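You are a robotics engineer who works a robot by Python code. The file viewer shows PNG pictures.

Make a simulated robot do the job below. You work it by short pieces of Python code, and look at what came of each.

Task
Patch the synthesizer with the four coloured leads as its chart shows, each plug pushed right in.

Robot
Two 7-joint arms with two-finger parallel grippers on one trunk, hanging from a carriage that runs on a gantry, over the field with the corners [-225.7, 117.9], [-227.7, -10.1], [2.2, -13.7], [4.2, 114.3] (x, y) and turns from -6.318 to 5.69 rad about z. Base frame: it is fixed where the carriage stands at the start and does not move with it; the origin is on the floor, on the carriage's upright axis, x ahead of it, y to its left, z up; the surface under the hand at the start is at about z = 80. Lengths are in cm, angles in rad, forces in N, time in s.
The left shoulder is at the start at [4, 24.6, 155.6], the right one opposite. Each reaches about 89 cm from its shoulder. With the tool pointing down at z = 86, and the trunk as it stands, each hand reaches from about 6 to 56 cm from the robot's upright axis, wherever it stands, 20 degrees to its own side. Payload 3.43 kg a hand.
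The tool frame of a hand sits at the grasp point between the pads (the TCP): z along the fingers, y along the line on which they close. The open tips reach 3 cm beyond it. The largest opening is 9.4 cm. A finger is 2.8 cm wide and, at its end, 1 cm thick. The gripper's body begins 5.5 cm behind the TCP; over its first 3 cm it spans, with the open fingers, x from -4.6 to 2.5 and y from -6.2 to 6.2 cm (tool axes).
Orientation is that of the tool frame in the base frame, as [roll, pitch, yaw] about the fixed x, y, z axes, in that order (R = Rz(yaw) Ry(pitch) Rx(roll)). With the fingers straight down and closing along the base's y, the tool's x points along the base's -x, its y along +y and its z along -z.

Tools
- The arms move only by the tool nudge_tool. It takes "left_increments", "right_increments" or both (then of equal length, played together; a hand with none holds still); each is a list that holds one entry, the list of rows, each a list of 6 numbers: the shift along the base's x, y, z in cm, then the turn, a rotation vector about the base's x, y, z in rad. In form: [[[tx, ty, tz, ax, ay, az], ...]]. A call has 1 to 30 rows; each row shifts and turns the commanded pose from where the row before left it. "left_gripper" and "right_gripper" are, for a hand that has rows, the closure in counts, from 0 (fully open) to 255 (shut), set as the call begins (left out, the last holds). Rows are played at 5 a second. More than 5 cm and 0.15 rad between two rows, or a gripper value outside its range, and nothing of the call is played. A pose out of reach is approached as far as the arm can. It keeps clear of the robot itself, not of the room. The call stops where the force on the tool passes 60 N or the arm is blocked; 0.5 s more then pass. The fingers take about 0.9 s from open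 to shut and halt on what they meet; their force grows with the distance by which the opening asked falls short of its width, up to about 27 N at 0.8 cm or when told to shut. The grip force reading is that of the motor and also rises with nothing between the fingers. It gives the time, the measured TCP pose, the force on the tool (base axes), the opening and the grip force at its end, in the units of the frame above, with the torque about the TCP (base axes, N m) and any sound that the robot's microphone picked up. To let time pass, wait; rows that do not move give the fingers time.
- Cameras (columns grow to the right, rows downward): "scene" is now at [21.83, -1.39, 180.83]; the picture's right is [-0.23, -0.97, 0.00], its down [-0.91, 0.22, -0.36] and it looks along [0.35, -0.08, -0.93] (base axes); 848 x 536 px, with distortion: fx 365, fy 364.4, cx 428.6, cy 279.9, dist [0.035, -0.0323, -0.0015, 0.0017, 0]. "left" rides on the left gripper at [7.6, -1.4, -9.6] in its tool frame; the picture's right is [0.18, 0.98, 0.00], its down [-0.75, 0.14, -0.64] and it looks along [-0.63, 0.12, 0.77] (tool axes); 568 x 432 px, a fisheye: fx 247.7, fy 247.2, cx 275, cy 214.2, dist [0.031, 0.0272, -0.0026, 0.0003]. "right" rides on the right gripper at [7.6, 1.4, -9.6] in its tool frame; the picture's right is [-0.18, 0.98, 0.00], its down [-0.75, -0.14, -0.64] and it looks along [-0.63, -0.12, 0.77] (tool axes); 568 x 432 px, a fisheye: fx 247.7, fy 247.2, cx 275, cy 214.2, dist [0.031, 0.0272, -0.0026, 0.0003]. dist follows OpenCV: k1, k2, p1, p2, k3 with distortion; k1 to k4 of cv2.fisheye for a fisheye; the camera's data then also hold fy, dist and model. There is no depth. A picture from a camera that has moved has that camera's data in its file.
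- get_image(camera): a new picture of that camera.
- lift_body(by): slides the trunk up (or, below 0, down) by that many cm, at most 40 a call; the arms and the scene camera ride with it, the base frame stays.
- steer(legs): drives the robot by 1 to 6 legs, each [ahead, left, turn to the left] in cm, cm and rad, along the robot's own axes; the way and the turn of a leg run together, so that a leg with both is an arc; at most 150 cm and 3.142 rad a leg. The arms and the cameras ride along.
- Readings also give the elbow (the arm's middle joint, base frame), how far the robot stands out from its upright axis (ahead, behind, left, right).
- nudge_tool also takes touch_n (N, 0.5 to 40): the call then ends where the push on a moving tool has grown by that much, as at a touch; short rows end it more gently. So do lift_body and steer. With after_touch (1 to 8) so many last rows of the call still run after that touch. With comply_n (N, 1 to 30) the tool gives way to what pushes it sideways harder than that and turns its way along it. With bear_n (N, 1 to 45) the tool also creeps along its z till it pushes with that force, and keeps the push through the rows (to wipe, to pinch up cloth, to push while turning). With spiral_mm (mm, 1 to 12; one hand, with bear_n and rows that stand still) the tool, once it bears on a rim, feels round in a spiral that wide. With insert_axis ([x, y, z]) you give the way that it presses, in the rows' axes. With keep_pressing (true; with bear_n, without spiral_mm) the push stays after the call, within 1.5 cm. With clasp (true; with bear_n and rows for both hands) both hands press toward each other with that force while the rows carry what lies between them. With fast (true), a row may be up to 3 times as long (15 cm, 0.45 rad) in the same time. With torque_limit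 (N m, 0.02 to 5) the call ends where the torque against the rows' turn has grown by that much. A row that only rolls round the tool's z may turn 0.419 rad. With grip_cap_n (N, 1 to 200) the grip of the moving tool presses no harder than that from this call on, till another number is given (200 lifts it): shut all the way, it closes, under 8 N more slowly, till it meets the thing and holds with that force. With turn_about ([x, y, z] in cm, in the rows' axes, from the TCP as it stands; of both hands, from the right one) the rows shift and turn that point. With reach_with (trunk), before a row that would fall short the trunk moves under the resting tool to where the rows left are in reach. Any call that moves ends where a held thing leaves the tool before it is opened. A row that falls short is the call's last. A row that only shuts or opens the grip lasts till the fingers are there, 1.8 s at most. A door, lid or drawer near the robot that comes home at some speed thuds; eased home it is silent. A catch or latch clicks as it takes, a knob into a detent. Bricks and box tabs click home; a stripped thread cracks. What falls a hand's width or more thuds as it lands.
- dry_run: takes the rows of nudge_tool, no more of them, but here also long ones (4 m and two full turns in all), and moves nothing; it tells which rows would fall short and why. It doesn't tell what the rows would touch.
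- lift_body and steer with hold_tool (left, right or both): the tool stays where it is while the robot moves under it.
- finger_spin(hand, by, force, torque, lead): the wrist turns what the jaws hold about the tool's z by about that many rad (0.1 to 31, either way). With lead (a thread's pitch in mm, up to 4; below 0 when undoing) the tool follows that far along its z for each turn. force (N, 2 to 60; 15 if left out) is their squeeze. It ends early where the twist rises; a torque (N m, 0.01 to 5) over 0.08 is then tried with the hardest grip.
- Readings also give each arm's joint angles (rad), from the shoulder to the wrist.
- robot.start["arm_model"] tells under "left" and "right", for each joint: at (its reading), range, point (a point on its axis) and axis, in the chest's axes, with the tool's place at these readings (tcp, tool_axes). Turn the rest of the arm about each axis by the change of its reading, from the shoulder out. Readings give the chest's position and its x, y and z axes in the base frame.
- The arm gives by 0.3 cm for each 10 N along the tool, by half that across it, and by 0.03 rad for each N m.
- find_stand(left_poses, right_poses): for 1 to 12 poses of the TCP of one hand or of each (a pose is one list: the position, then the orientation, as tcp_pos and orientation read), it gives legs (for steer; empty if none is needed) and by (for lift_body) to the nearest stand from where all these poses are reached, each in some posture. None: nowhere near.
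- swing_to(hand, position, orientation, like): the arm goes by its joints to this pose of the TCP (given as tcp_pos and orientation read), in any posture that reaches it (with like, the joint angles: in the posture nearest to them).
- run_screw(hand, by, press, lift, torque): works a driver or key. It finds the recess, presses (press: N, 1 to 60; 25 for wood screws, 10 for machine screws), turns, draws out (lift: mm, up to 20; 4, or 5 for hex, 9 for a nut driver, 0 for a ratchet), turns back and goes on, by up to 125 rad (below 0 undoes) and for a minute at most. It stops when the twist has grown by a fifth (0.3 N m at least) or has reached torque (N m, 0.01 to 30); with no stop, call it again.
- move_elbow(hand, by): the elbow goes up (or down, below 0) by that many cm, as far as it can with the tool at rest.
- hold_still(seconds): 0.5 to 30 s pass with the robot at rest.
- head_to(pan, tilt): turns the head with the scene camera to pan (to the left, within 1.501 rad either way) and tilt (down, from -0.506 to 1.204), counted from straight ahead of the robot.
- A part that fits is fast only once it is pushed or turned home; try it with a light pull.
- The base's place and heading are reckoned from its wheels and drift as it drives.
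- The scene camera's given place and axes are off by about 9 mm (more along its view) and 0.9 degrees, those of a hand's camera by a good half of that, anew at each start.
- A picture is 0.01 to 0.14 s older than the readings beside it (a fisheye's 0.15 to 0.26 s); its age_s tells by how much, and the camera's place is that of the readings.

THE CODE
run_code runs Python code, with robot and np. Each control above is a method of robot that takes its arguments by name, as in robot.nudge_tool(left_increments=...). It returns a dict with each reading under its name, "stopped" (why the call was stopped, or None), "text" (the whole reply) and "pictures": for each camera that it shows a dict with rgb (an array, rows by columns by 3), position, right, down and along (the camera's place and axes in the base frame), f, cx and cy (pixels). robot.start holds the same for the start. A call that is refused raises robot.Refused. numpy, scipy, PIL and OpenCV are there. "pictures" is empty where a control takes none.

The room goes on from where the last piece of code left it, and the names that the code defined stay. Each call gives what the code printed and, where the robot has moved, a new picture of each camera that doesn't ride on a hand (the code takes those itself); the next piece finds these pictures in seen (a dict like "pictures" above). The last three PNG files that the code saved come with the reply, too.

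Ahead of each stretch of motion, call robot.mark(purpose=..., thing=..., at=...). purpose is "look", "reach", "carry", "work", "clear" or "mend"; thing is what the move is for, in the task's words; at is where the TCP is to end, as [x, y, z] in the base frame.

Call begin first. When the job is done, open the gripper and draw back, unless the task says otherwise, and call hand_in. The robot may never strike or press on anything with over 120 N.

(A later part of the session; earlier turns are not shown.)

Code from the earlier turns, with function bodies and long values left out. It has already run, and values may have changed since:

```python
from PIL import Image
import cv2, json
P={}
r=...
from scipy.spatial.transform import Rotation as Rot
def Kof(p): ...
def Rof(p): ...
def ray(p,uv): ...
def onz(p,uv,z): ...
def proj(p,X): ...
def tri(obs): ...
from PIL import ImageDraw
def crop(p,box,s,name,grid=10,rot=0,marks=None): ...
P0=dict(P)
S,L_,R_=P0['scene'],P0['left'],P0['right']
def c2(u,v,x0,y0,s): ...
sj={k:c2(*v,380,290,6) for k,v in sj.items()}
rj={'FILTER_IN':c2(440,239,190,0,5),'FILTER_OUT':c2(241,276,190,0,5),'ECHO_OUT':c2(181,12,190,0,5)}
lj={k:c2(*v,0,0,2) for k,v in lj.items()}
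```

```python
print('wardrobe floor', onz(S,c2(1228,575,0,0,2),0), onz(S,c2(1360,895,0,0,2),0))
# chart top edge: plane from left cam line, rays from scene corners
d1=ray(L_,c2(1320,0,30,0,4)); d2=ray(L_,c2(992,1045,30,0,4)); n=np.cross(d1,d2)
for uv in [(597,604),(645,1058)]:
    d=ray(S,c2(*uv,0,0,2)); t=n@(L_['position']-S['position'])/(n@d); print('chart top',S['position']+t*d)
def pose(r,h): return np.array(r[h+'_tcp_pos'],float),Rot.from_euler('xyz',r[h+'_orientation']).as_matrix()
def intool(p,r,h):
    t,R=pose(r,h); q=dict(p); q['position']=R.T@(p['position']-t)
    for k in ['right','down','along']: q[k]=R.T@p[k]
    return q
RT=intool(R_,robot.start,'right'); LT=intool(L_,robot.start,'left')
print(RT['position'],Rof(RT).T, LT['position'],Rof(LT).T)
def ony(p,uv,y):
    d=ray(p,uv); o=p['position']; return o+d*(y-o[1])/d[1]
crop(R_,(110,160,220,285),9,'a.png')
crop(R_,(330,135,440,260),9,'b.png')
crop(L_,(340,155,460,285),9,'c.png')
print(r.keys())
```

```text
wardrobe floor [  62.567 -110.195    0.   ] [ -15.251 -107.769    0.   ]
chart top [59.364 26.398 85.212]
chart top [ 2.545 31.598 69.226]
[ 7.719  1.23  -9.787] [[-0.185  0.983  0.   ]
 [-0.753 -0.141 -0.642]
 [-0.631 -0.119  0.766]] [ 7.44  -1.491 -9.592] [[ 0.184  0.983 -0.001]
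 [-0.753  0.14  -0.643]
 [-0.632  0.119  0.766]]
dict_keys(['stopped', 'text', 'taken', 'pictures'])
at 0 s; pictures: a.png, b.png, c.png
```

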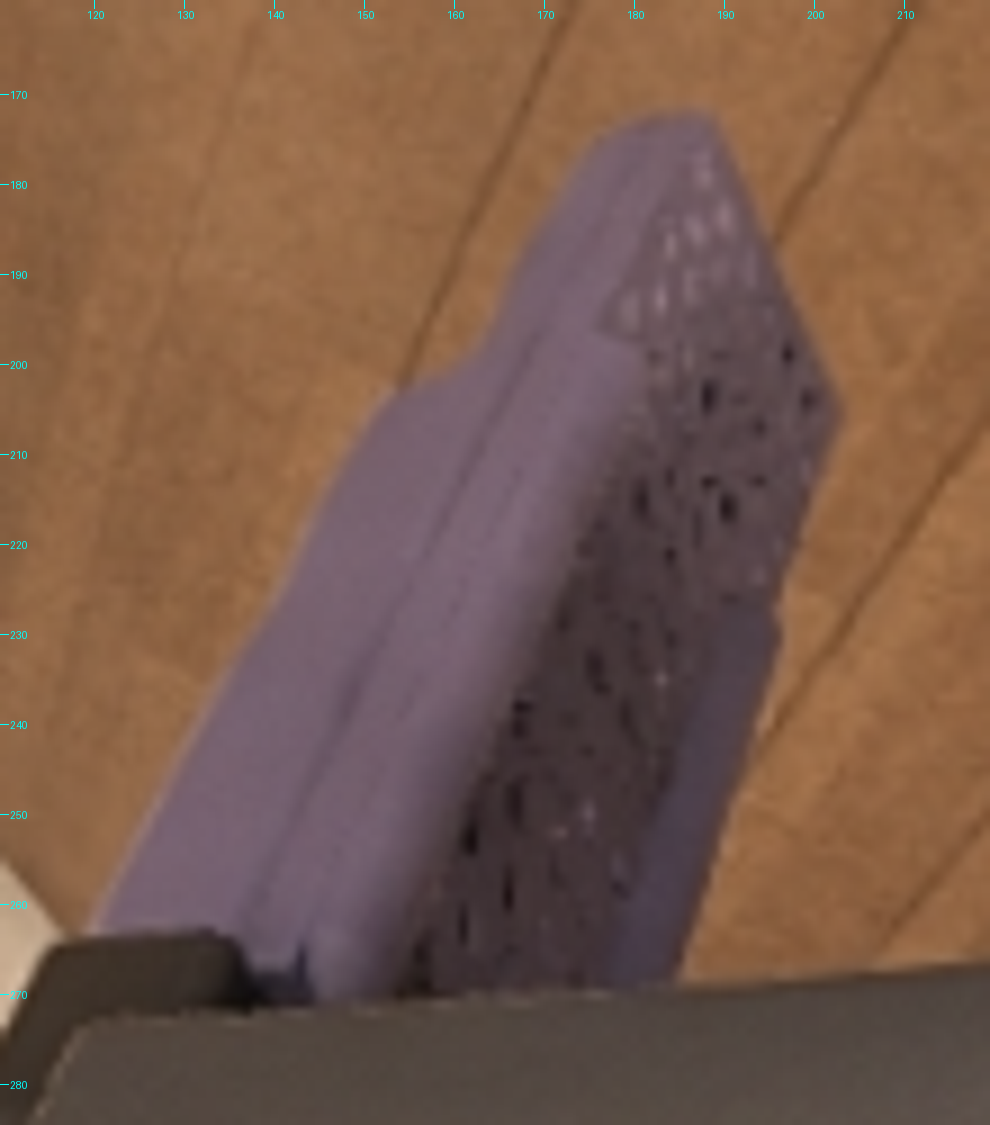

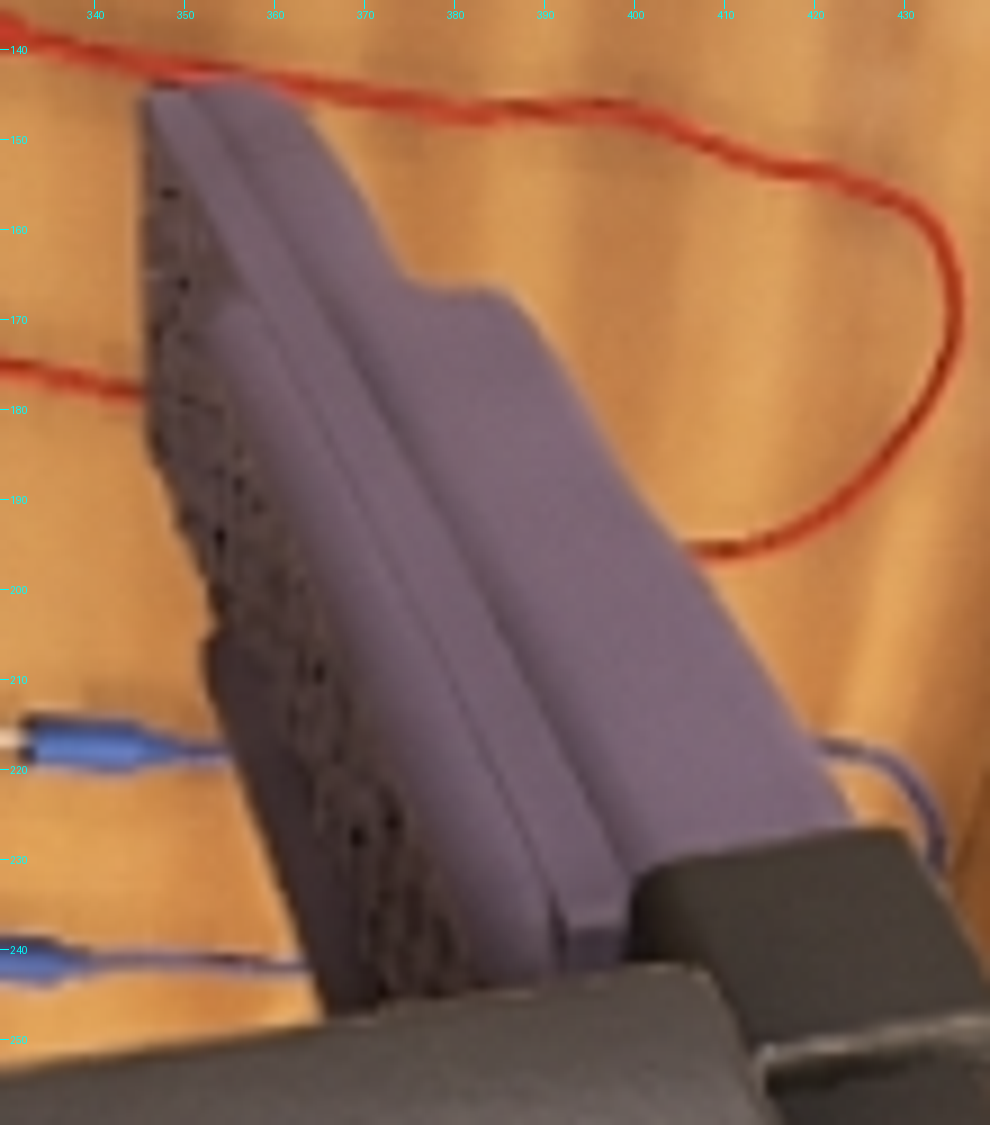

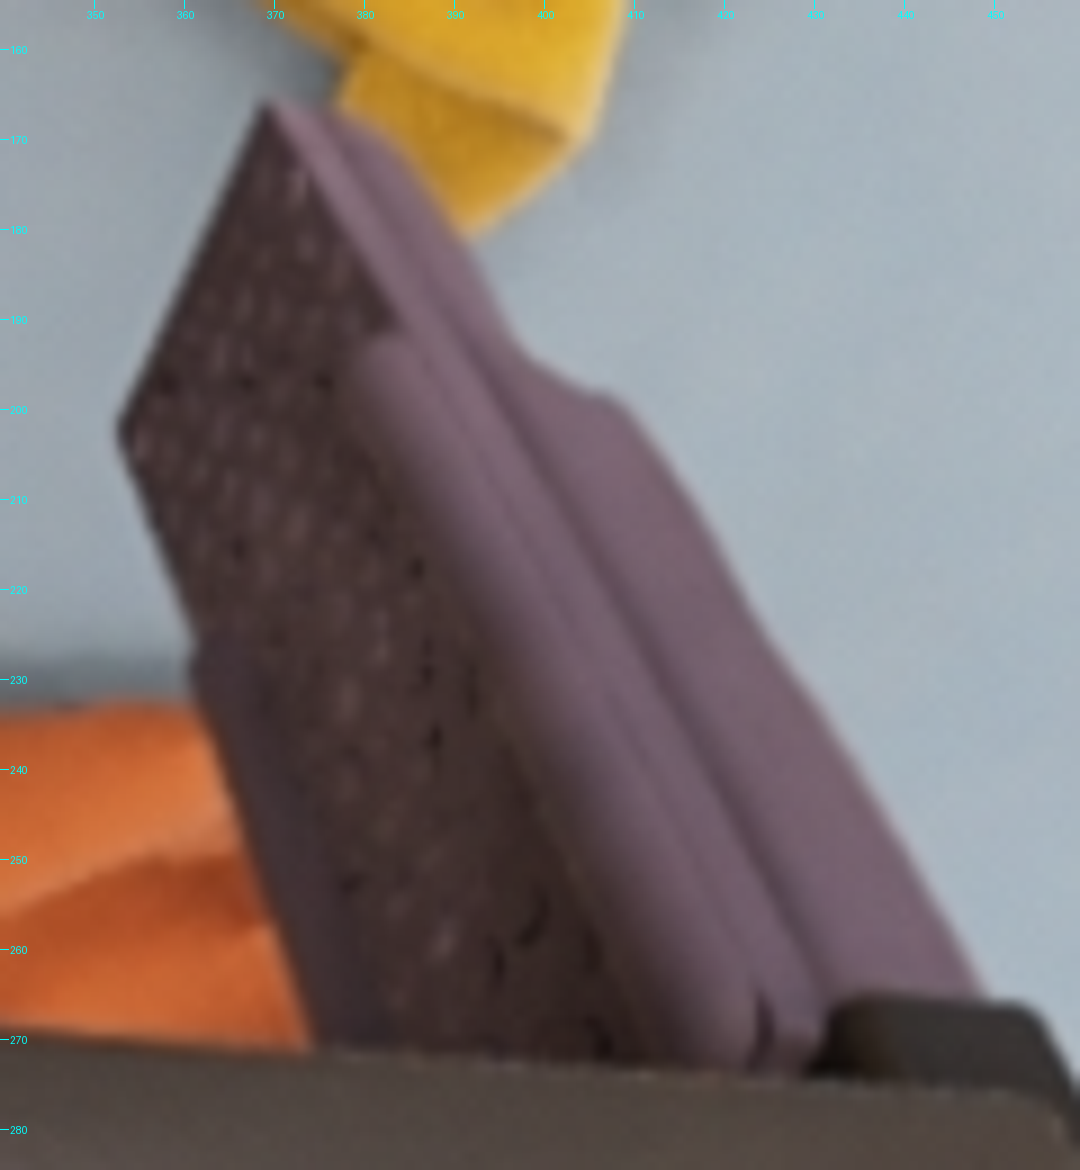

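```python
def onx(p,uv,x):
    d=ray(p,uv); o=p['position']; return o+d*(x-o[0])/d[0]
RT['position']=np.array([7.6,1.4,-9.6]); LT['position']=np.array([7.6,-1.4,-9.6])
print('R finger -y corners',ony(RT,c2(712,114,110,160,9),-4.7),ony(RT,c2(845,410,110,160,9),-4.7), ony(RT,c2(600,325,110,160,9),-4.7))
print('R finger +y corners',ony(RT,c2(142,95,330,135,9),4.7),ony(RT,c2(147,440,330,135,9),4.7))
print('L finger +y corners',ony(LT,c2(268,100,340,155,9),4.7),ony(LT,c2(116,432,340,155,9),4.7))
for uv in [(236,548),(818,487),(198,645),(866,595),(215,657),(850,620),(150,810),(932,800)]:
    print(uv,onx(RT,c2(*uv,0,0,2),2.5),onx(RT,c2(*uv,0,0,2),1.8))
# chart top assuming x of top corners equal to bottom
for uv,x in [((597,604),50.7),((645,1058),8.6)]: print('top',onx(S,c2(*uv,0,0,2),x))
AM=robot.start['arm_model']
def fk(h,q,all=False):
    m=AM[h]; R=np.eye(3); t=np.zeros(3); pts=[]; axs=[]
    for i in range(7):
        a=np.array(m['axis'][i]); a=a/np.linalg.norm(a); p=np.array(m['point'][i])
        pts.append(R@p+t); axs.append(R@a)
        Ri=cv2.Rodrigues(a*(q[i]-m['at'][i]))[0]
        t=t+R@(p-Ri@p); R=R@Ri
    T=R@np.array(m['tcp'])+t; RR=R@np.array(m['tool_axes']).T
    return (T,RR,np.array(pts),np.array(axs)) if all else (T,RR)
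def ik(h,T,R,q0,it=80,marg=0.05):
    rg=np.array(AM[h]['range']); lo=rg[:,0]+marg; hi=rg[:,1]-marg; q=np.clip(np.array(q0,float),lo,hi)
    for k in range(it):
        t,r,pts,axs=fk(h,q,True)
        e=np.r_[(T-t)/30,cv2.Rodrigues(R@r.T)[0].ravel()]
        if np.linalg.norm(e)<1e-3: break
        J=np.r_[np.cross(axs,t-pts).T/30,axs.T]
        dq=J.T@np.linalg.solve(J@J.T+0.003*np.eye(6),e)
        act=((q<=lo)&(dq<0))|((q>=hi)&(dq>0))
        if act.any():
            J[:,act]=0; dq=J.T@np.linalg.solve(J@J.T+0.003*np.eye(6),e)
        q=np.clip(q+dq*min(1,0.4/np.abs(dq).max()),lo,hi)
    return q,np.linalg.norm(e)
def Rz(a): return Rot.from_euler('z',a).as_matrix()
def Rpick(az,th):
    # az: azimuth in which the plug tip points; th tilt from vertical
    u=np.array([np.cos(az),np.sin(az),0]); z=u*np.sin(th)+np.array([0,0,-np.cos(th)]); x=u*np.cos(th)+np.array([0,0,np.sin(th)])
    return np.array([x,np.cross(z,x),z]).T
def Rins(az,th): return Rpick(az,th-np.pi/2)
rng=np.random.default_rng(0)
def reach(h,stand,T,R,n=8):
    x,y,hd,z=stand; Rc=Rz(hd); Tl=Rc.T@(np.array(T)-[x,y,z]); Rl=Rc.T@R
    rg=np.array(AM[h]['range']); best=None
    for k in range(n):
        q0=AM[h]['at'] if k==0 else rg[:,0]+(rg[:,1]-rg[:,0])*(0.2+0.6*rng.random(7))
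        q,e=ik(h,Tl,Rl,q0)
        if e<2e-3:
            m=np.minimum(q-rg[:,0],rg[:,1]-q).min()
            if best is None or m>best[0]: best=(m,q)
    return best
D=np.radians
th=D(55)
tg={'r1':([62.5,0,83],Rpick(D(-110),th)),'r2':([69,-3,83],Rpick(D(-110),th)),'b1':([80,2,83],Rpick(D(-104),th)),'b2':([87,0,83],Rpick(D(-104),th)),'g1':([4,6,83],Rpick(D(-90),th)),'g2':([-3,7,83],Rpick(D(-95),th)),'y':([-22,5,83],Rpick(D(-90),th)),
 'FI':([47,-9,88],Rins(D(-90),th)),'SI':([33,-9,88],Rins(D(-90),th)),'OI':([13,-9,88],Rins(D(-90),th)),'OO':([13,-14,88],Rins(D(-90),th))}
for stand in [(0,0,0,140),(1,-12,D(90),140),(1,-12,D(90),125),(1,-12,D(60),130),(2,10,D(60),130),(2,10,D(90),125),(2,20,D(-90),125),(2,30,D(-90),130),(2,20,D(-60),130)]:
    print(stand)
    for h in ['left','right']:
        print('  ',h,{k:(None if (b:=reach(h,stand,*v)) is None else round(float(b[0]),2)) for k,v in tg.items()})
```

```text
R finger -y corners [ 1.813 -4.7    2.265] [-0.647 -4.7    2.305] [ 1.808 -4.7   -0.021]
R finger +y corners [0.476 4.7   5.038] [-2.696  4.7    5.246]
L finger +y corners [2.558 4.7   1.693] [-0.028  4.7    1.737]
(236, 548) [ 2.5   -4.986 -5.346] [ 1.8   -5.863 -4.762]
(818, 487) [ 2.5    4.114 -5.43 ] [ 1.8    4.486 -4.858]
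(198, 645) [ 2.5   -4.85  -7.198] [ 1.8   -5.708 -6.869]
(866, 595) [ 2.5    4.088 -7.15 ] [ 1.8    4.457 -6.813]
(215, 657) [ 2.5   -4.393 -7.364] [ 1.8   -5.188 -7.057]
(850, 620) [ 2.5    3.782 -7.408] [ 1.8    4.109 -7.107]
(150, 810) [ 2.5   -4.588 -9.621] [ 1.8   -5.41  -9.624]
(932, 800) [ 2.5    3.98  -9.463] [ 1.8    4.334 -9.444]
top [ 50.7    19.984 107.283]
top [  8.6    21.241 104.267]
(0, 0, 0, 140)
   left {'r1': None, 'r2': None, 'b1': None, 'b2': None, 'g1': 0.14, 'g2': 0.18, 'y': 0.15, 'FI': None, 'SI': None, 'OI': None, 'OO': None}
   right {'r1': None, 'r2': None, 'b1': None, 'b2': None, 'g1': None, 'g2': None, 'y': None, 'FI': 0.75, 'SI': 0.68, 'OI': 0.37, 'OO': 0.33}
(1, -12, np.float64(1.5707963267948966), 140)
   left {'r1': None, 'r2': None, 'b1': None, 'b2': None, 'g1': 0.05, 'g2': 0.09, 'y': None, 'FI': None, 'SI': None, 'OI': 0.13, 'OO': 0.07}
code5:33: RuntimeWarning: divide by zero encountered in scalar divide
  q=np.clip(q+dq*min(1,0.4/np.abs(dq).max()),lo,hi)
   right {'r1': 0.05, 'r2': 0.22, 'b1': None, 'b2': None, 'g1': 0.17, 'g2': 0.05, 'y': None, 'FI': 0.22, 'SI': 0.23, 'OI': 0.2, 'OO': 0.21}
(1, -12, np.float64(1.5707963267948966), 125)
   left {'r1': None, 'r2': None, 'b1': None, 'b2': None, 'g1': 0.05, 'g2': 0.05, 'y': 0.17, 'FI': None, 'SI': None, 'OI': 0.06, 'OO': 0.05}
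   right {'r1': None, 'r2': 0.06, 'b1': None, 'b2': None, 'g1': None, 'g2': 0.17, 'y': None, 'FI': 0.11, 'SI': None, 'OI': None, 'OO': None}
(1, -12, np.float64(1.0471975511965976), 130)
   left {'r1': None, 'r2': None, 'b1': None, 'b2': None, 'g1': 0.07, 'g2': None, 'y': 0.07, 'FI': None, 'SI': None, 'OI': None, 'OO': None}
   right {'r1': None, 'r2': 0.05, 'b1': None, 'b2': None, 'g1': None, 'g2': None, 'y': None, 'FI': 0.23, 'SI': None, 'OI': 0.06, 'OO': 0.07}
(2, 10, np.float64(1.0471975511965976), 130)
   left {'r1': None, 'r2': None, 'b1': None, 'b2': None, 'g1': 0.07, 'g2': 0.05, 'y': None, 'FI': None, 'SI': None, 'OI': None, 'OO': None}
   right {'r1': 0.06, 'r2': 0.05, 'b1': None, 'b2': None, 'g1': None, 'g2': None, 'y': None, 'FI': 0.44, 'SI': 0.27, 'OI': 0.29, 'OO': 0.07}
(2, 10, np.float64(1.5707963267948966), 125)
   left {'r1': None, 'r2': None, 'b1': None, 'b2': None, 'g1': 0.22, 'g2': None, 'y': 0.07, 'FI': None, 'SI': None, 'OI': None, 'OO': None}
   right {'r1': 0.28, 'r2': 0.25, 'b1': 0.13, 'b2': None, 'g1': None, 'g2': 0.2, 'y': None, 'FI': None, 'SI': None, 'OI': None, 'OO': None}
(2, 20, np.float64(-1.5707963267948966), 125)
   left {'r1': 0.3, 'r2': 0.31, 'b1': 0.34, 'b2': None, 'g1': 0.13, 'g2': 0.16, 'y': None, 'FI': 0.09, 'SI': 0.09, 'OI': 0.06, 'OO': 0.05}
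   right {'r1': None, 'r2': None, 'b1': None, 'b2': None, 'g1': 0.2, 'g2': None, 'y': 0.05, 'FI': None, 'SI': None, 'OI': 0.05, 'OO': 0.11}
(2, 30, np.float64(-1.5707963267948966), 130)
   left {'r1': 0.69, 'r2': 0.7, 'b1': 0.63, 'b2': None, 'g1': 0.17, 'g2': 0.05, 'y': None, 'FI': 0.09, 'SI': 0.08, 'OI': 0.27, 'OO': 0.05}
   right {'r1': None, 'r2': None, 'b1': None, 'b2': None, 'g1': 0.1, 'g2': 0.05, 'y': 0.25, 'FI': None, 'SI': None, 'OI': None, 'OO': None}
(2, 20, np.float64(-1.0471975511965976), 130)
   left {'r1': 0.8, 'r2': 0.61, 'b1': 0.39, 'b2': None, 'g1': 0.07, 'g2': 0.17, 'y': 0.05, 'FI': 0.07, 'SI': 0.05, 'OI': 0.05, 'OO': None}
   right {'r1': None, 'r2': None, 'b1': None, 'b2': None, 'g1': None, 'g2': None, 'y': None, 'FI': None, 'SI': 0.23, 'OI': 0.37, 'OO': 0.09}
at 0 s; pictures: none, as the robot has not moved
```

```python
# letters seen by scene and left cam -> chart plane
crop(S,(295,295,420,536),5,'a.png')
from scipy.optimize import minimize, least_squares
def ik2(h,T,R,q0,it=60):
    rg=np.array(AM[h]['range']); lo=rg[:,0]+.01; hi=rg[:,1]-.01; q=np.clip(np.array(q0,float),lo,hi)
    for k in range(it):
        t,r,pts,axs=fk(h,q,True)
        e=np.r_[(T-t)/30,cv2.Rodrigues(R@r.T)[0].ravel()]
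        J=np.r_[np.cross(axs,t-pts).T/30,axs.T]
        Ji=J.T@np.linalg.inv(J@J.T+0.002*np.eye(6))
        g=np.exp(-(q-rg[:,0])/.25)-np.exp(-(rg[:,1]-q)/.25)
        nv=np.linalg.svd(J)[2][-1]
        dq=Ji@e+(nv*(nv@g)*0.4 if k<it-8 else 0)
        q=np.clip(q+dq*min(1,0.4/(1e-9+np.abs(dq).max())),lo,hi)
    return q,np.linalg.norm(e)
def reach(h,stand,T,R,n=5):
    x,y,hd,z=stand; Rc=Rz(hd); Tl=Rc.T@(np.array(T)-[x,y,z]); Rl=Rc.T@R
    rg=np.array(AM[h]['range']); best=None
    w=Tl-19*Rl[:,2]
    if np.linalg.norm(w-AM[h]['point'][1])>70.5: return None
    for k in range(n):
        q0=AM[h]['at'] if k==0 else rg[:,0]+(rg[:,1]-rg[:,0])*(0.2+0.6*rng.random(7))
        q,e=ik2(h,Tl,Rl,q0)
        if e<3e-3:
            m=np.minimum(q-rg[:,0],rg[:,1]-q).min()
            if best is None or m>best[0]+.02: best=(m,q,fk(h,q,True)[2]@Rc.T+[x,y,z])
    return best
th=D(60)
tg={'r1':([62.5,0,83],Rpick(D(-110),th)),'r2':([69,-3,83],Rpick(D(-110),th)),'b1':([80,2,83],Rpick(D(-104),th)),'b2':([87,0,83],Rpick(D(-104),th)),'g1':([4,6,83],Rpick(D(-90),th)),'g2':([-3,7,83],Rpick(D(-95),th)),'y':([-22,5,83],Rpick(D(-90),th)),
 'FI':([47,-9,88],Rins(D(-90),th)),'SI':([33,-9,88],Rins(D(-90),th)),'OO':([13,-14,88],Rins(D(-90),th))}
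def plist(T,R): return list(map(float,T))+list(map(float,Rot.from_matrix(R).as_euler('xyz')))
for ks in [['r1','r2','SI','OO','FI'],['r1','r2','b1','SI','OO','FI'],['r1','r2','b1','b2','SI','OO','FI'],['g1','g2','y','SI','OO','FI']]:
    for h in ['left','right']:
        try: print(ks,h,robot.find_stand(**{h+'_poses':[plist(*tg[k]) for k in ks]})['text'])
        except Exception as e: print(e)
for stand,h in [((1,-12,D(90),140),'right'),((2,10,D(90),132),'right'),((2,20,D(70),132),'right'),((2,20,D(-90),132),'left'),((2,0,D(-90),132),'left'),((2,-12,D(-70),132),'left')]:
    print(stand,h)
    for k,v in tg.items():
        b=reach(h,stand,*v); print('  ',k,None if b is None else (round(b[0],2),b[1].round(2),b[2][3].round(0),b[2][4].round(0)))
```

```text
['r1', 'r2', 'SI', 'OO', 'FI'] left legs: [[2.34, -6.95, 0.0], [0.0, 0.0, -0.524]]
by: -40.0
['r1', 'r2', 'SI', 'OO', 'FI'] right legs: [[2.57, 8.05, 0.0], [0.0, 0.0, 1.047]]
by: -30.0
['r1', 'r2', 'b1', 'SI', 'OO', 'FI'] left legs: [[2.69, 15.55, 0.0], [0.0, 0.0, -1.571]]
by: -30.0
['r1', 'r2', 'b1', 'SI', 'OO', 'FI'] right legs: [[2.8, 22.81, 0.0], [0.0, 0.0, 1.047]]
by: -30.0
['r1', 'r2', 'b1', 'b2', 'SI', 'OO', 'FI'] left legs: None
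by: None
['r1', 'r2', 'b1', 'b2', 'SI', 'OO', 'FI'] right legs: None
by: None
['g1', 'g2', 'y', 'SI', 'OO', 'FI'] left legs: [[2.34, -6.95, 0.0], [0.0, 0.0, -0.524]]
by: -40.0
['g1', 'g2', 'y', 'SI', 'OO', 'FI'] right legs: [[-15.0, 0.0, 0.0], [0.0, 0.0, 1.571]]
by: -20.0
(1, -12, np.float64(1.5707963267948966), 140) right
   r1 None
   r2 None
   b1 None
   b2 None
   g1 None
   g2 None
   y None
   FI (np.float64(0.41), array([-0.36,  1.47, -1.68,  1.95,  1.06, -0.26,  1.17]), array([ 59., -11., 134.]), array([ 49., -23., 111.]))
   SI (np.float64(0.31), array([-0.62,  1.19, -1.41,  2.13,  1.16, -0.42,  0.71]), array([ 56., -17., 127.]), array([ 35., -24., 109.]))
   OO (np.float64(0.02), array([ 0.51,  0.23, -2.52,  2.07, -0.5 , -1.99,  2.97]), array([ 32.,   6., 110.]), array([ 14., -16., 105.]))
(2, 10, np.float64(1.5707963267948966), 132) right
   r1 (np.float64(0.24), array([ 0.52,  1.37, -1.94,  1.21, -1.22,  0.43,  1.61]), array([ 59.,  18., 123.]), array([67., 22., 96.]))
   r2 (np.float64(0.3), array([ 0.45,  1.26, -2.08,  0.87, -1.17,  0.63,  1.41]), array([ 58.,  18., 120.]), array([72., 19., 95.]))
   b1 (np.float64(0.3), array([-0.19,  0.85,  0.71,  0.42, -0.02, -1.71, -0.88]), array([ 53.,  12., 111.]), array([77., 16., 96.]))
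   b2 None
   g1 None
   g2 None
   y None
   FI None
   SI None
   OO None
(2, 20, np.float64(1.2217304763960306), 132) right
   r1 (np.float64(0.18), array([1.13, 0.45, 2.39, 1.37, 0.53, 0.71, 2.73]), array([ 51.,  34., 117.]), array([ 67.,  19., 100.]))
   r2 (np.float64(0.14), array([1.05, 0.64, 2.43, 1.09, 0.55, 0.85, 2.7 ]), array([ 54.,  28., 117.]), array([ 73.,  15., 100.]))
   b1 (np.float64(0.32), array([ 0.19,  0.85,  0.2 ,  0.41, -0.03, -1.69, -0.89]), array([ 53.,  13., 111.]), array([77., 16., 96.]))
   b2 None
   g1 None
   g2 None
   y (np.float64(0.02), array([-0.66, -0.38, -1.13,  1.1 ,  0.17, -1.87,  0.79]), array([  6.,   4., 107.]), array([-17.,  17.,  96.]))
   FI None
   SI None
   OO (np.float64(0.11), array([1.71, 2.45, 2.02, 1.64, 1.19, 0.36, 0.3 ]), array([ 35., -17., 127.]), array([ 12., -25., 112.]))
(2, 20, np.float64(-1.5707963267948966), 132) left
   r1 (np.float64(0.35), array([ 2.52,  1.77,  2.15,  1.25,  1.12,  0.47, -1.65]), array([ 59.,  20., 124.]), array([67., 22., 96.]))
   r2 (np.float64(0.52), array([-0.64,  1.26, -0.68,  0.98,  0.92,  0.73, -1.6 ]), array([ 58.,  21., 121.]), array([71., 19., 96.]))
   b1 (np.float64(0.4), array([-0.45,  1.04, -0.21,  0.43,  0.08,  1.27, -2.15]), array([ 56.,  21., 115.]), array([78., 19., 97.]))
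   b2 None
   g1 None
   g2 (np.float64(0.13), array([-0.93, -0.07, -0.9 ,  1.73,  0.75,  0.28,  2.87]), array([ 22.,  42., 110.]), array([-1., 29., 98.]))
   y None
   FI (np.float64(0.28), array([ 1.57, -0.12,  2.25,  1.73,  0.9 ,  0.43, -0.  ]), array([ 25., -18., 130.]), array([ 47., -19., 112.]))
   SI None
   OO (np.float64(0.37), array([ 1.52,  0.3 , -2.17,  1.64, -1.09,  0.42, -0.27]), array([ 34., -17., 129.]), array([ 12., -24., 112.]))
(2, 0, np.float64(-1.5707963267948966), 132) left
   r1 (np.float64(0.14), array([-1.01,  0.59,  0.81,  0.94, -1.31,  0.87,  2.75]), array([ 47.,  18., 116.]), array([ 71.,  16., 100.]))
   r2 (np.float64(0.2), array([-0.95,  0.91, -0.27,  0.71,  1.08,  1.18, -1.59]), array([ 53.,  12., 117.]), array([69., 17., 94.]))
   b1 None
   b2 None
   g1 (np.float64(0.12), array([-0.99,  0.13, -1.22,  1.45,  1.34,  0.49, -2.87]), array([ 28.,  24., 112.]), array([ 3., 27., 99.]))
   g2 (np.float64(0.09), array([-0.94, -0.01, -1.3 ,  1.27,  1.35,  0.5 , -2.91]), array([ 23.,  23., 111.]), array([-2., 28., 99.]))
   y None
   FI (np.float64(0.3), array([ 1.42, -0.06,  2.26,  2.18,  0.82, -0.03, -0.4 ]), array([ 27., -37., 125.]), array([ 47., -23., 111.]))
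   SI (np.float64(0.17), array([ 1.18,  1.2 , -2.09,  2.35, -1.25, -0.24, -0.48]), array([ 57., -17., 125.]), array([ 34., -24., 110.]))
   OO None
(2, -12, np.float64(-1.2217304763960306), 132) left
   r1 (np.float64(0.26), array([-0.89,  1.16, -0.59,  0.94,  1.12,  1.08, -1.75]), array([ 52.,  13., 121.]), array([63., 20., 95.]))
   r2 (np.float64(0.45), array([-0.71,  1.12, -0.47,  0.76,  0.81,  1.29, -1.84]), array([ 52.,  11., 118.]), array([68., 16., 95.]))
   b1 None
   b2 None
   g1 None
   g2 (np.float64(0.12), array([-1.  ,  0.23, -1.41,  1.17,  1.34,  0.62, -2.85]), array([ 22.,  21., 113.]), array([-3., 27., 99.]))
   y None
   FI (np.float64(0.17), array([ 1.51, -0.23,  2.37,  2.23,  0.62, -0.07, -0.53]), array([ 32., -41., 128.]), array([ 47., -23., 111.]))
   SI None
   OO (np.float64(0.26), array([ 1.27,  0.1 , -2.2 ,  2.25, -1.12, -0.13,  0.17]), array([ 38., -37., 120.]), array([ 13., -28., 111.]))
at 0 s; pictures: scene, a.png
```

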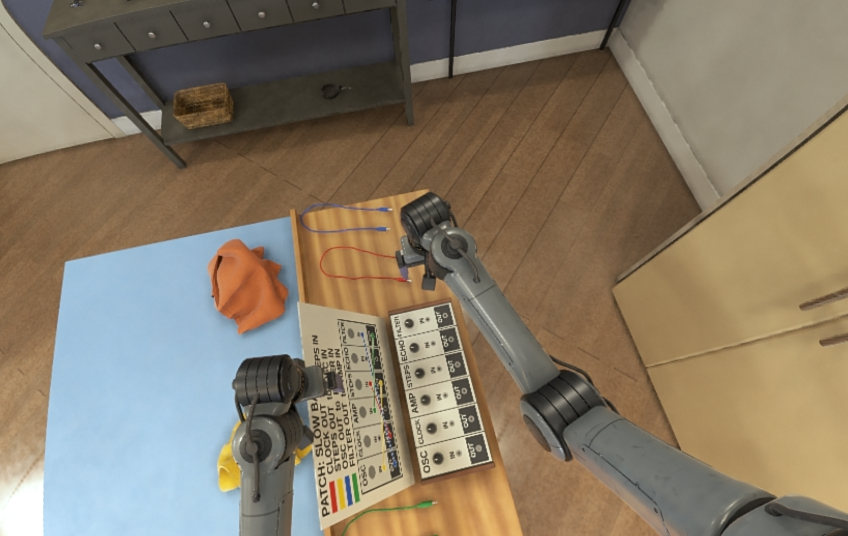

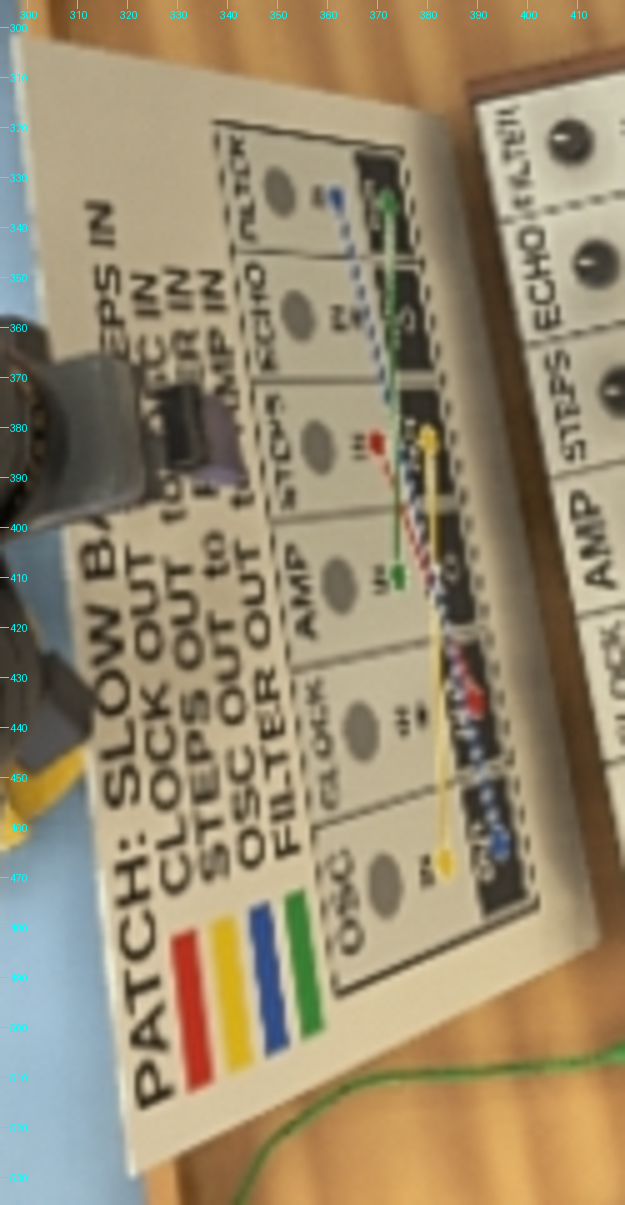

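```python
for h in ['left','right']:
    T,R,pts,axs=fk(h,np.zeros(7),True); print(h,T,R,pts,axs,sep='\n')
```

```text
left
[  3.994  24.618 -88.996]
[[-1. -0. -0.]
 [-0.  1. -0.]
 [ 0. -0. -1.]]
[[  4.     17.32    0.   ]
 [  4.     24.62    0.   ]
 [  4.002  24.617 -10.162]
 [  7.122  24.619 -33.874]
 [  3.995  24.617 -62.179]
 [  3.995  24.618 -69.996]
 [  3.994  24.618 -75.496]]
[[ 0. -1.  0.]
 [ 1.  0.  0.]
 [ 0. -0.  1.]
 [ 0. -1.  0.]
 [ 1.  0.  0.]
 [ 0. -1.  0.]
 [ 0.  0.  1.]]
right
[  3.99  -24.609 -88.987]
[[-1. -0. -0.]
 [-0.  1.  0.]
 [ 0.  0. -1.]]
[[  4.    -17.32    0.   ]
 [  4.    -24.62    0.   ]
 [  3.995 -24.62  -10.163]
 [  7.13  -24.619 -33.876]
 [  3.998 -24.614 -62.174]
 [  3.992 -24.617 -69.987]
 [  3.991 -24.618 -75.487]]
[[ 0. -1.  0.]
 [-1.  0.  0.]
 [-0.  0. -1.]
 [ 0. -1. -0.]
 [-1. -0.  0.]
 [ 0. -1. -0.]
 [-0.  0. -1.]]
at 0 s; pictures: none, as the robot has not moved
```

```python
def rX(a):
    a=np.asarray(a,float);c,s=np.cos(a),np.sin(a);o=np.zeros(a.shape+(3,3));o[...,0,0]=1;o[...,1,1]=c;o[...,2,2]=c;o[...,1,2]=-s;o[...,2,1]=s;return o
def rY(a):
    a=np.asarray(a,float);c,s=np.cos(a),np.sin(a);o=np.zeros(a.shape+(3,3));o[...,1,1]=1;o[...,0,0]=c;o[...,2,2]=c;o[...,0,2]=s;o[...,2,0]=-s;return o
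def rZ(a):
    a=np.asarray(a,float);c,s=np.cos(a),np.sin(a);o=np.zeros(a.shape+(3,3));o[...,2,2]=1;o[...,0,0]=c;o[...,1,1]=c;o[...,0,1]=-s;o[...,1,0]=s;return o
RG=np.array(AM['left']['range'])
G6=np.linspace(-2.007,2.007,81); G7=np.linspace(-3,3,121)
Q6,Q7=np.meshgrid(G6,G7,indexing='ij')
M67={s:rZ(-s*Q7)@rY(Q6) for s in (1,-1)}
def allik(h,T,R):
    s=1 if h=='left' else -1; Sh=np.array([4,s*24.62,0]); R7=R@np.diag([-1,1,-1.]); W=T-19*R[:,2]
    if np.linalg.norm(W-Sh)>70.3: return np.zeros((0,7))
    d=R7.T@(Sh-W)
    def F(M):
        v=np.einsum('...ij,i->...j',M,d)-[0,0,7.815]
        return np.hypot(v[...,0]-3.125,np.hypot(v[...,1],v[...,2])-28.3)-34.019,v
    f,_=F(M67[s])
    i,j=np.nonzero(f[:-1]*f[1:]<0); a6=G6[i]+(G6[1]-G6[0])*f[i,j]/(f[i,j]-f[i+1,j]); a7=G7[j]
    i,j=np.nonzero(f[:,:-1]*f[:,1:]<0); b7=G7[j]+(G7[1]-G7[0])*f[i,j]/(f[i,j]-f[i,j+1]); b6=G6[i]
    q6=np.r_[a6,b6]; q7=np.r_[a7,b7]
    if len(q6)==0: return np.zeros((0,7))
    M=rZ(-s*q7)@rY(q6); _,v=F(M)
    a5=np.arctan2(v[:,1],v[:,2]); q5=s*a5
    ex=v[:,0]-3.125; ez=np.hypot(v[:,1],v[:,2])-28.3
    q4=np.arctan2(ex,ez)-np.arctan2(-3.125,33.875)
    R3=R7@M@rX(-a5)@rY(q4)
    e=Rot.from_matrix(R3).as_euler('YXZ')
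    wrap=lambda a:(a+np.pi)%(2*np.pi)-np.pi
    e2=wrap(np.c_[e[:,0]+np.pi,np.pi-e[:,1],e[:,2]+np.pi])
    Q=np.vstack([np.c_[-x[:,0],s*x[:,1],s*x[:,2],q4,q5,q6,q7] for x in (e,e2)])
    return Q[((Q>RG[:,0])&(Q<RG[:,1])).all(1)]
def fkv(h,Q):
    s=1 if h=='left' else -1; Q=np.atleast_2d(Q); Sh=np.array([4,s*24.62,0])
    R3=rY(-Q[:,0])@rX(s*Q[:,1])@rZ(s*Q[:,2]); E=Sh+R3@[3.125,0,-33.875]
    R4=R3@rY(-Q[:,3]); P5=E+R4@[-3.125,0,-28.3]; R5=R4@rX(s*Q[:,4]); W=P5+R5@[0,0,-7.815]
    R7=R5@rY(-Q[:,5])@rZ(s*Q[:,6]); T=W+R7@[0,0,-19.]
    return np.stack([np.tile(Sh,(len(Q),1)),E,P5,W,T],1),R7@np.diag([-1,1,-1.])
def marg(Q): return np.minimum(Q-RG[:,0],RG[:,1]-Q).min(-1)
CB=np.array([8.6,5,80.]); CU=np.array([0,16,26.]); CL=np.linalg.norm(CU); CU=CU/CL
def dchart(X):
    d=X-CB; a=np.clip(d[...,0],0,42.3); b=np.clip(d@CU,0,CL)
    return np.linalg.norm(d-a[...,None]*[1,0,0]-b[...,None]*CU,axis=-1)
def clear(h,stand,Q):
    x,y,hd,z=stand; p,_=fkv(h,Q); t=np.linspace(0,1,6)[None,:,None]
    pts=np.concatenate([p[:,0:1]+(0.5+t/2)*(p[:,1:2]-p[:,0:1]),p[:,1:2]+t*(p[:,2:3]-p[:,1:2]),p[:,3:4]],1)
    w=pts@Rz(hd).T+[x,y,z]
    c=np.minimum(dchart(w)-6,w[...,2]-80-6).min(1)
    dd=np.maximum(np.abs(pts-[1,0,0])-[10,13,25],0); cs=(np.linalg.norm(dd,axis=-1)-5).min(1)
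    return np.minimum(c,cs+2)
def sols(h,stand,T,R,mm=0.1,cc=2):
    x,y,hd,z=stand; Rc=Rz(hd); Q=allik(h,Rc.T@(np.array(T,float)-[x,y,z]),Rc.T@R)
    if len(Q): Q=Q[(marg(Q)>mm)&(clear(h,stand,Q)>cc)]
    return Q
Q=allik('left',*fk('left',AM['left']['at'])); print(len(Q),np.abs(fkv('left',Q)[0][:,4]-AM['left']['tcp']).max())
import time
def evalstand(h,stand,picks,jacks,azs):
    out=[];Ps=[]
    for k in picks:
        Q=sols(h,stand,*tg[k],mm=0.08)
        if not len(Q): return None
        Ps.append(Q)
    best=None
    for az in azs:
        Js=[sols(h,stand,np.array(j)+2*np.array([np.cos(D(az)),np.sin(D(az)),0]),Rins(D(az),th),mm=.08) for j in jacks]
        if min(map(len,Js))==0: continue
        cost=0;mm=9
        for Qp in Ps:
            for Qj in Js:
                dd=np.linalg.norm((Qp[:,None]-Qj[None])*[1,1,1,1,.7,.7,.5],axis=-1)+0.15/np.minimum(marg(Qp),.4)[:,None]+0.15/np.minimum(marg(Qj),.4)[None]
                i,j=np.unravel_index(dd.argmin(),dd.shape); cost+=dd.min(); mm=min(mm,marg(Qp[i]),marg(Qj[j]))
        cost/=len(Ps)*len(Js)
        out.append((round(float(cost),2),az,round(float(mm),2)))
    return sorted(out)[:3] if out else None
t0=time.time(); res=[]
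for h,hds in [('left',[-120,-105,-90,-75,-60,-45,-30]),('right',[30,45,60,75,90,105,120])]:
    for hd in hds:
        for y in [-12,0,12,24,36]:
            for z in [124,132,140]:
                e=evalstand(h,(2,y,D(hd),z),['r1','b1'],[[47,-6.7,88],[33,-6.7,88],[13,-11.6,88]],range(-210,31,30))
                if e: res.append((e,h,hd,y,z))
res.sort()
for x in res[:25]: print(x)
print([x for x in res if x[1]=='right'][:5])
print(time.time()-t0)
```

```text
48 0.014083916427495069
([(2.56, 0, 0.42), (2.71, 30, 0.41), (2.72, -30, 0.2)], 'left', -75, 36, 124)
([(2.58, 0, 0.38), (2.59, -30, 0.27), (2.78, 30, 0.45)], 'left', -60, 24, 124)
([(2.8, -30, 0.3), (2.81, 0, 0.36), (2.97, -60, 0.19)], 'left', -60, 12, 124)
([(2.85, 0, 0.23), (2.86, 30, 0.37), (3.1, -30, 0.24)], 'left', -90, 36, 124)
([(2.86, 0, 0.31), (2.89, -30, 0.31), (2.99, 30, 0.31)], 'left', -75, 24, 132)
([(2.89, 0, 0.29), (2.99, -30, 0.27), (3.16, 30, 0.27)], 'right', 60, 36, 124)
([(2.96, 0, 0.36), (3.09, 30, 0.36), (3.37, -30, 0.24)], 'left', -90, 24, 132)
([(2.97, 30, 0.32), (3.0, 0, 0.19), (3.2, -30, 0.27)], 'left', -75, 24, 124)
([(2.98, -30, 0.31), (3.18, -60, 0.2)], 'right', 60, 24, 124)
([(2.99, 30, 0.18)], 'right', 90, 36, 124)
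([(3.02, 0, 0.37), (3.2, -30, 0.26), (3.21, 30, 0.23)], 'left', -75, 12, 132)
([(3.06, -30, 0.2), (3.19, 0, 0.18), (3.4, -60, 0.16)], 'left', -75, 12, 124)
([(3.06, 0, 0.1)], 'right', 105, 24, 124)
([(3.08, 0, 0.23), (3.1, -30, 0.23), (3.36, -60, 0.14)], 'left', -90, 24, 124)
([(3.09, 0, 0.19), (3.16, 30, 0.19), (4.56, -30, 0.12)], 'right', 90, 24, 124)
([(3.09, 0, 0.25), (3.48, 30, 0.21)], 'right', 75, 24, 124)
([(3.19, -30, 0.17), (3.21, 0, 0.17), (3.43, 30, 0.17)], 'left', -105, 36, 124)
([(3.27, 0, 0.1), (3.61, 30, 0.23)], 'right', 105, 12, 124)
([(3.41, -30, 0.2), (3.64, -60, 0.12), (4.26, -120, 0.1)], 'left', -60, 0, 124)
([(3.43, -30, 0.2), (3.61, -60, 0.16)], 'right', 75, 12, 124)
([(3.47, 30, 0.25), (3.61, 0, 0.21), (3.73, -30, 0.2)], 'right', 75, 24, 132)
([(3.58, 0, 0.34), (3.64, 30, 0.26), (3.81, -30, 0.22)], 'right', 90, 12, 132)
([(3.76, 30, 0.09), (3.8, 0, 0.09), (4.05, -30, 0.14)], 'right', 75, 36, 124)
([(3.83, 0, 0.17), (4.03, -30, 0.25), (4.19, -60, 0.19)], 'left', -45, 0, 124)
([(3.86, -30, 0.15), (3.94, 0, 0.15), (3.99, -60, 0.15)], 'right', 75, 12, 132)
[([(2.89, 0, 0.29), (2.99, -30, 0.27), (3.16, 30, 0.27)], 'right', 60, 36, 124), ([(2.98, -30, 0.31), (3.18, -60, 0.2)], 'right', 60, 24, 124), ([(2.99, 30, 0.18)], 'right', 90, 36, 124), ([(3.06, 0, 0.1)], 'right', 105, 24, 124), ([(3.09, 0, 0.19), (3.16, 30, 0.19), (4.56, -30, 0.12)], 'right', 90, 24, 124)]
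1.1982386112213135
at 0 s; pictures: none, as the robot has not moved
```

```python
def plen(p,uvs,z=80.2):
    X=onz(p,[c2(*u,0,0,2) for u in uvs],z); return X,np.linalg.norm(np.diff(X,axis=0),axis=1).sum()
print(plen(S,[(755,458),(700,461),(660,464),(625,462),(607,452),(602,438),(610,422),(630,411),(660,409),(700,415),(756,419)]))
print(plen(S,[(795,558),(745,555),(710,558),(680,553),(655,548),(642,533),(643,513),(660,497),(690,494),(725,501),(760,511),(795,515),(805,517)])[1])
def bestq(h,stand,T,R,ref=None,mm=.05,cc=0):
    Q=sols(h,stand,T,R,mm,cc)
    if not len(Q): return None
    c=0.15/np.minimum(marg(Q),.5)+1/np.clip(clear(h,stand,Q),.2,6)
    if ref is not None: c=c+np.linalg.norm((Q-ref)*[1,1,1,1,.7,.7,.5],axis=1)*.5
    return Q[c.argmin()]
for stand in [(2.5,24,D(-70),128),(2.5,20,D(-70),130),(2.5,16,D(-65),128)]:
    print(stand)
    ref=np.array([-.3,1.2,-.5,1.,.8,.7,-1.6])
    tt={k:tg[k] for k in ['r1','r2','b1']}
    tt['r2b']=([66,-2,83],Rpick(D(-70),th)); tt['b2x']=([70,-3,83],Rpick(D(0),th)); tt['b2y']=([75,-3,83],Rpick(D(30),th)); tt['b2z']=([78,3,83],Rpick(D(-45),th))
    for az in [0,-30]:
        for k,j in dict(FI=[47,-6.7,88],SI=[33,-6.7,88],SIh=[33,-6.7,95],OO=[13,-11.6,88]).items(): tt[k+str(az)]=(np.array(j)+2*np.array([np.cos(D(az)),np.sin(D(az)),0]),Rins(D(az),th))
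    for k,v in tt.items():
        q=bestq('left',stand,*v,ref)
        print('  ',k,None if q is None else (q.round(2),round(float(marg(q)),2),clear('left',stand,q[None]).round(1),(fkv('left',q)[0][0,1]@Rz(stand[2]).T+[stand[0],stand[1],stand[3]]).round(0)))
```

```text
(array([[79.524,  1.39 , 80.2  ],
       [80.968,  9.795, 80.2  ],
       [81.867, 15.902, 80.2  ],
       [83.453, 21.12 , 80.2  ],
       [85.846, 23.623, 80.2  ],
       [88.517, 24.095, 80.2  ],
       [91.126, 22.538, 80.2  ],
       [92.421, 19.209, 80.2  ],
       [91.702, 14.514, 80.2  ],
       [89.149,  8.484, 80.2  ],
       [86.381, -0.054, 80.2  ]]), np.float64(53.21367458893523))
53.71365428507948
(2.5, 24, np.float64(-1.2217304763960306), 128)
   r1 (array([-0.17,  1.34, -0.6 ,  1.48,  0.  ,  0.56, -2.2 ]), 0.8, array([6.5]), array([ 58.,  39., 118.]))
   r2 (array([ 0.19,  1.23, -0.76,  1.18, -0.23,  0.71, -2.3 ]), 0.7, array([6.5]), array([ 58.,  35., 115.]))
   b1 (array([ 0.48,  1.16, -1.14,  0.69, -0.02,  1.02, -2.1 ]), 0.65, array([6.5]), array([ 58.,  31., 114.]))
   r2b (array([-0.29,  1.27, -0.53,  1.69,  0.31, -0.18, -1.9 ]), 0.83, array([3.5]), array([ 57.,  40., 116.]))
   b2x (array([ 0.83,  0.97, -1.38,  1.43, -1.02, -1.38, -0.05]), 0.44, array([2.7]), array([ 57.,  22., 114.]))
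   b2y (array([ 0.85,  0.65, -0.99,  0.73, -1.24, -1.47,  0.05]), 0.23, array([2.6]), array([ 52.,  14., 110.]))
   b2z (array([-0.27,  1.26, -0.49,  1.52,  0.32, -0.4 , -1.65]), 0.88, array([6.5]), array([ 57.,  40., 116.]))
   FI0 (array([ 1.49,  1.02, -1.98,  1.52, -1.01,  0.5 ,  0.17]), 0.45, array([13.9]), array([ 60.,  19., 125.]))
   SI0 (array([ 1.23,  0.97, -1.64,  1.82, -1.04,  0.2 ,  0.46]), 0.42, array([9.8]), array([ 59.,  19., 121.]))
   SIh0 (array([ 1.52,  1.02, -1.8 ,  1.95, -1.03,  0.31,  0.6 ]), 0.43, array([14.6]), array([ 60.,  19., 126.]))
   OO0 (array([ 1.23,  0.51, -1.67,  1.8 , -0.96, -0.01,  0.85]), 0.5, array([10.8]), array([ 50.,   6., 117.]))
   FI-30 (array([ 1.58,  0.75, -2.16,  1.3 , -1.18,  0.65, -0.35]), 0.29, array([15.3]), array([ 56.,  11., 127.]))
   SI-30 (array([ 1.52,  0.72, -2.01,  1.64, -1.07,  0.45,  0.05]), 0.39, array([14.7]), array([ 55.,  10., 125.]))
   SIh-30 (array([ 1.73,  0.75, -2.09,  1.77, -1.07,  0.56,  0.15]), 0.4, array([17.4]), array([ 56.,  11., 131.]))
   OO-30 (array([ 1.47,  0.29, -1.95,  1.58, -0.94,  0.38,  0.45]), 0.52, array([14.8]), array([ 45.,  -0., 123.]))
(2.5, 20, np.float64(-1.2217304763960306), 130)
   r1 (array([-0.2 ,  1.37, -0.72,  1.45,  0.19,  0.61, -2.15]), 0.85, array([6.5]), array([ 58.,  35., 121.]))
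   r2 (array([ 0.09,  1.26, -0.79,  1.17, -0.08,  0.77, -2.25]), 0.75, array([6.5]), array([ 58.,  32., 118.]))
   b1 (array([ 0.37,  1.14, -1.11,  0.62,  0.1 ,  1.09, -2.05]), 0.58, array([6.5]), array([ 57.,  28., 115.]))
   r2b (array([-0.29,  1.33, -0.7 ,  1.66,  0.48, -0.13, -1.85]), 0.85, array([3.1]), array([ 57.,  36., 120.]))
   b2x (array([ 0.67,  1.07, -1.33,  1.54, -0.69, -1.41, -0.3 ]), 0.6, array([3.6]), array([ 58.,  23., 116.]))
   b2y (array([ 0.68,  0.73, -0.85,  0.89, -1.18, -1.54,  0.  ]), 0.29, array([2.2]), array([ 53.,  14., 110.]))
   b2z (array([-0.34,  1.29, -0.56,  1.49,  0.43, -0.35, -1.6 ]), 0.81, array([5.9]), array([ 57.,  37., 119.]))
   FI0 (array([ 1.31,  1.13, -1.78,  1.58, -1.07,  0.4 ,  0.1 ]), 0.4, array([13.9]), array([ 60.,  19., 125.]))
   SI0 (array([ 1.18,  1.05, -1.68,  1.91, -0.98,  0.15,  0.44]), 0.49, array([11.5]), array([ 59.,  17., 122.]))
   SIh0 (array([ 1.31,  1.12, -1.63,  2.04, -1.09,  0.22,  0.55]), 0.38, array([14.4]), array([ 60.,  19., 125.]))
   OO0 (array([ 1.16,  0.57, -1.68,  1.9 , -0.94, -0.1 ,  0.84]), 0.53, array([12.7]), array([ 51.,   4., 118.]))
   FI-30 (array([ 1.53,  0.86, -2.11,  1.42, -1.17,  0.55, -0.35]), 0.3, array([16.9]), array([ 58.,  10., 127.]))
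   SI-30 (array([ 1.47,  0.8 , -2.01,  1.74, -1.05,  0.37,  0.05]), 0.42, array([16.5]), array([ 57.,   9., 126.]))
   SIh-30 (array([ 1.68,  0.84, -2.08,  1.88, -1.07,  0.46,  0.15]), 0.4, array([18.9]), array([ 57.,  10., 131.]))
   OO-30 (array([ 1.38,  0.36, -1.9 ,  1.69, -0.97,  0.25,  0.45]), 0.5, array([15.5]), array([ 47.,  -2., 123.]))
(2.5, 16, np.float64(-1.1344640137963142), 128)
   r1 (array([-0.19,  1.41, -0.69,  1.51,  0.1 ,  0.63, -2.2 ]), 0.8, array([6.5]), array([ 57.,  36., 120.]))
   r2 (array([ 0.11,  1.27, -0.73,  1.23, -0.24,  0.77, -2.35]), 0.65, array([6.5]), array([ 57.,  33., 116.]))
   b1 (array([ 0.47,  1.19, -1.16,  0.72, -0.03,  1.08, -2.15]), 0.68, array([6.5]), array([ 57.,  28., 115.]))
   r2b (array([-0.38,  1.35, -0.56,  1.73,  0.41, -0.1 , -1.9 ]), 0.77, array([2.8]), array([ 56.,  37., 119.]))
   b2x (array([ 0.8 ,  1.07, -1.45,  1.61, -0.85, -1.4 , -0.17]), 0.6, array([3.7]), array([ 58.,  22., 115.]))
   b2y (array([ 0.7 , -0.25,  1.  ,  1.13,  0.97,  0.14,  2.85]), 0.15, array([6.5]), array([ 31.,  -0., 104.]))
   b2z (array([-0.39,  1.32, -0.47,  1.55,  0.38, -0.32, -1.65]), 0.77, array([5.5]), array([ 55.,  38., 118.]))
   FI0 (array([ 1.54,  1.09, -2.05,  1.68, -1.  ,  0.45,  0.15]), 0.47, array([14.6]), array([ 60.,  19., 126.]))
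   SI0 (array([ 1.24,  1.05, -1.7 ,  1.99, -1.02,  0.15,  0.45]), 0.45, array([10.7]), array([ 59.,  18., 121.]))
   SIh0 (array([ 1.45,  1.1 , -1.75,  2.12, -1.07,  0.25,  0.58]), 0.39, array([14.1]), array([ 60.,  19., 125.]))
   OO0 (array([ 1.24,  0.54, -1.75,  2.01, -0.93, -0.1 ,  0.9 ]), 0.51, array([12.6]), array([ 52.,   3., 117.]))
   FI-30 (array([ 1.65,  0.83, -2.25,  1.53, -1.11,  0.58, -0.3 ]), 0.32, array([16.5]), array([ 58.,  10., 128.]))
   SI-30 (array([ 1.5 ,  0.79, -2.  ,  1.84, -1.09,  0.35,  0.06]), 0.38, array([15.1]), array([ 57.,   9., 125.]))
   SIh-30 (array([ 1.68,  0.84, -2.01,  1.96, -1.14,  0.45,  0.15]), 0.33, array([17.1]), array([ 58.,  10., 129.]))
   OO-30 (array([ 1.42,  0.33, -1.92,  1.8 , -0.97,  0.24,  0.5 ]), 0.5, array([15.2]), array([ 48.,  -3., 122.]))
at 0 s; pictures: none, as the robot has not moved
```

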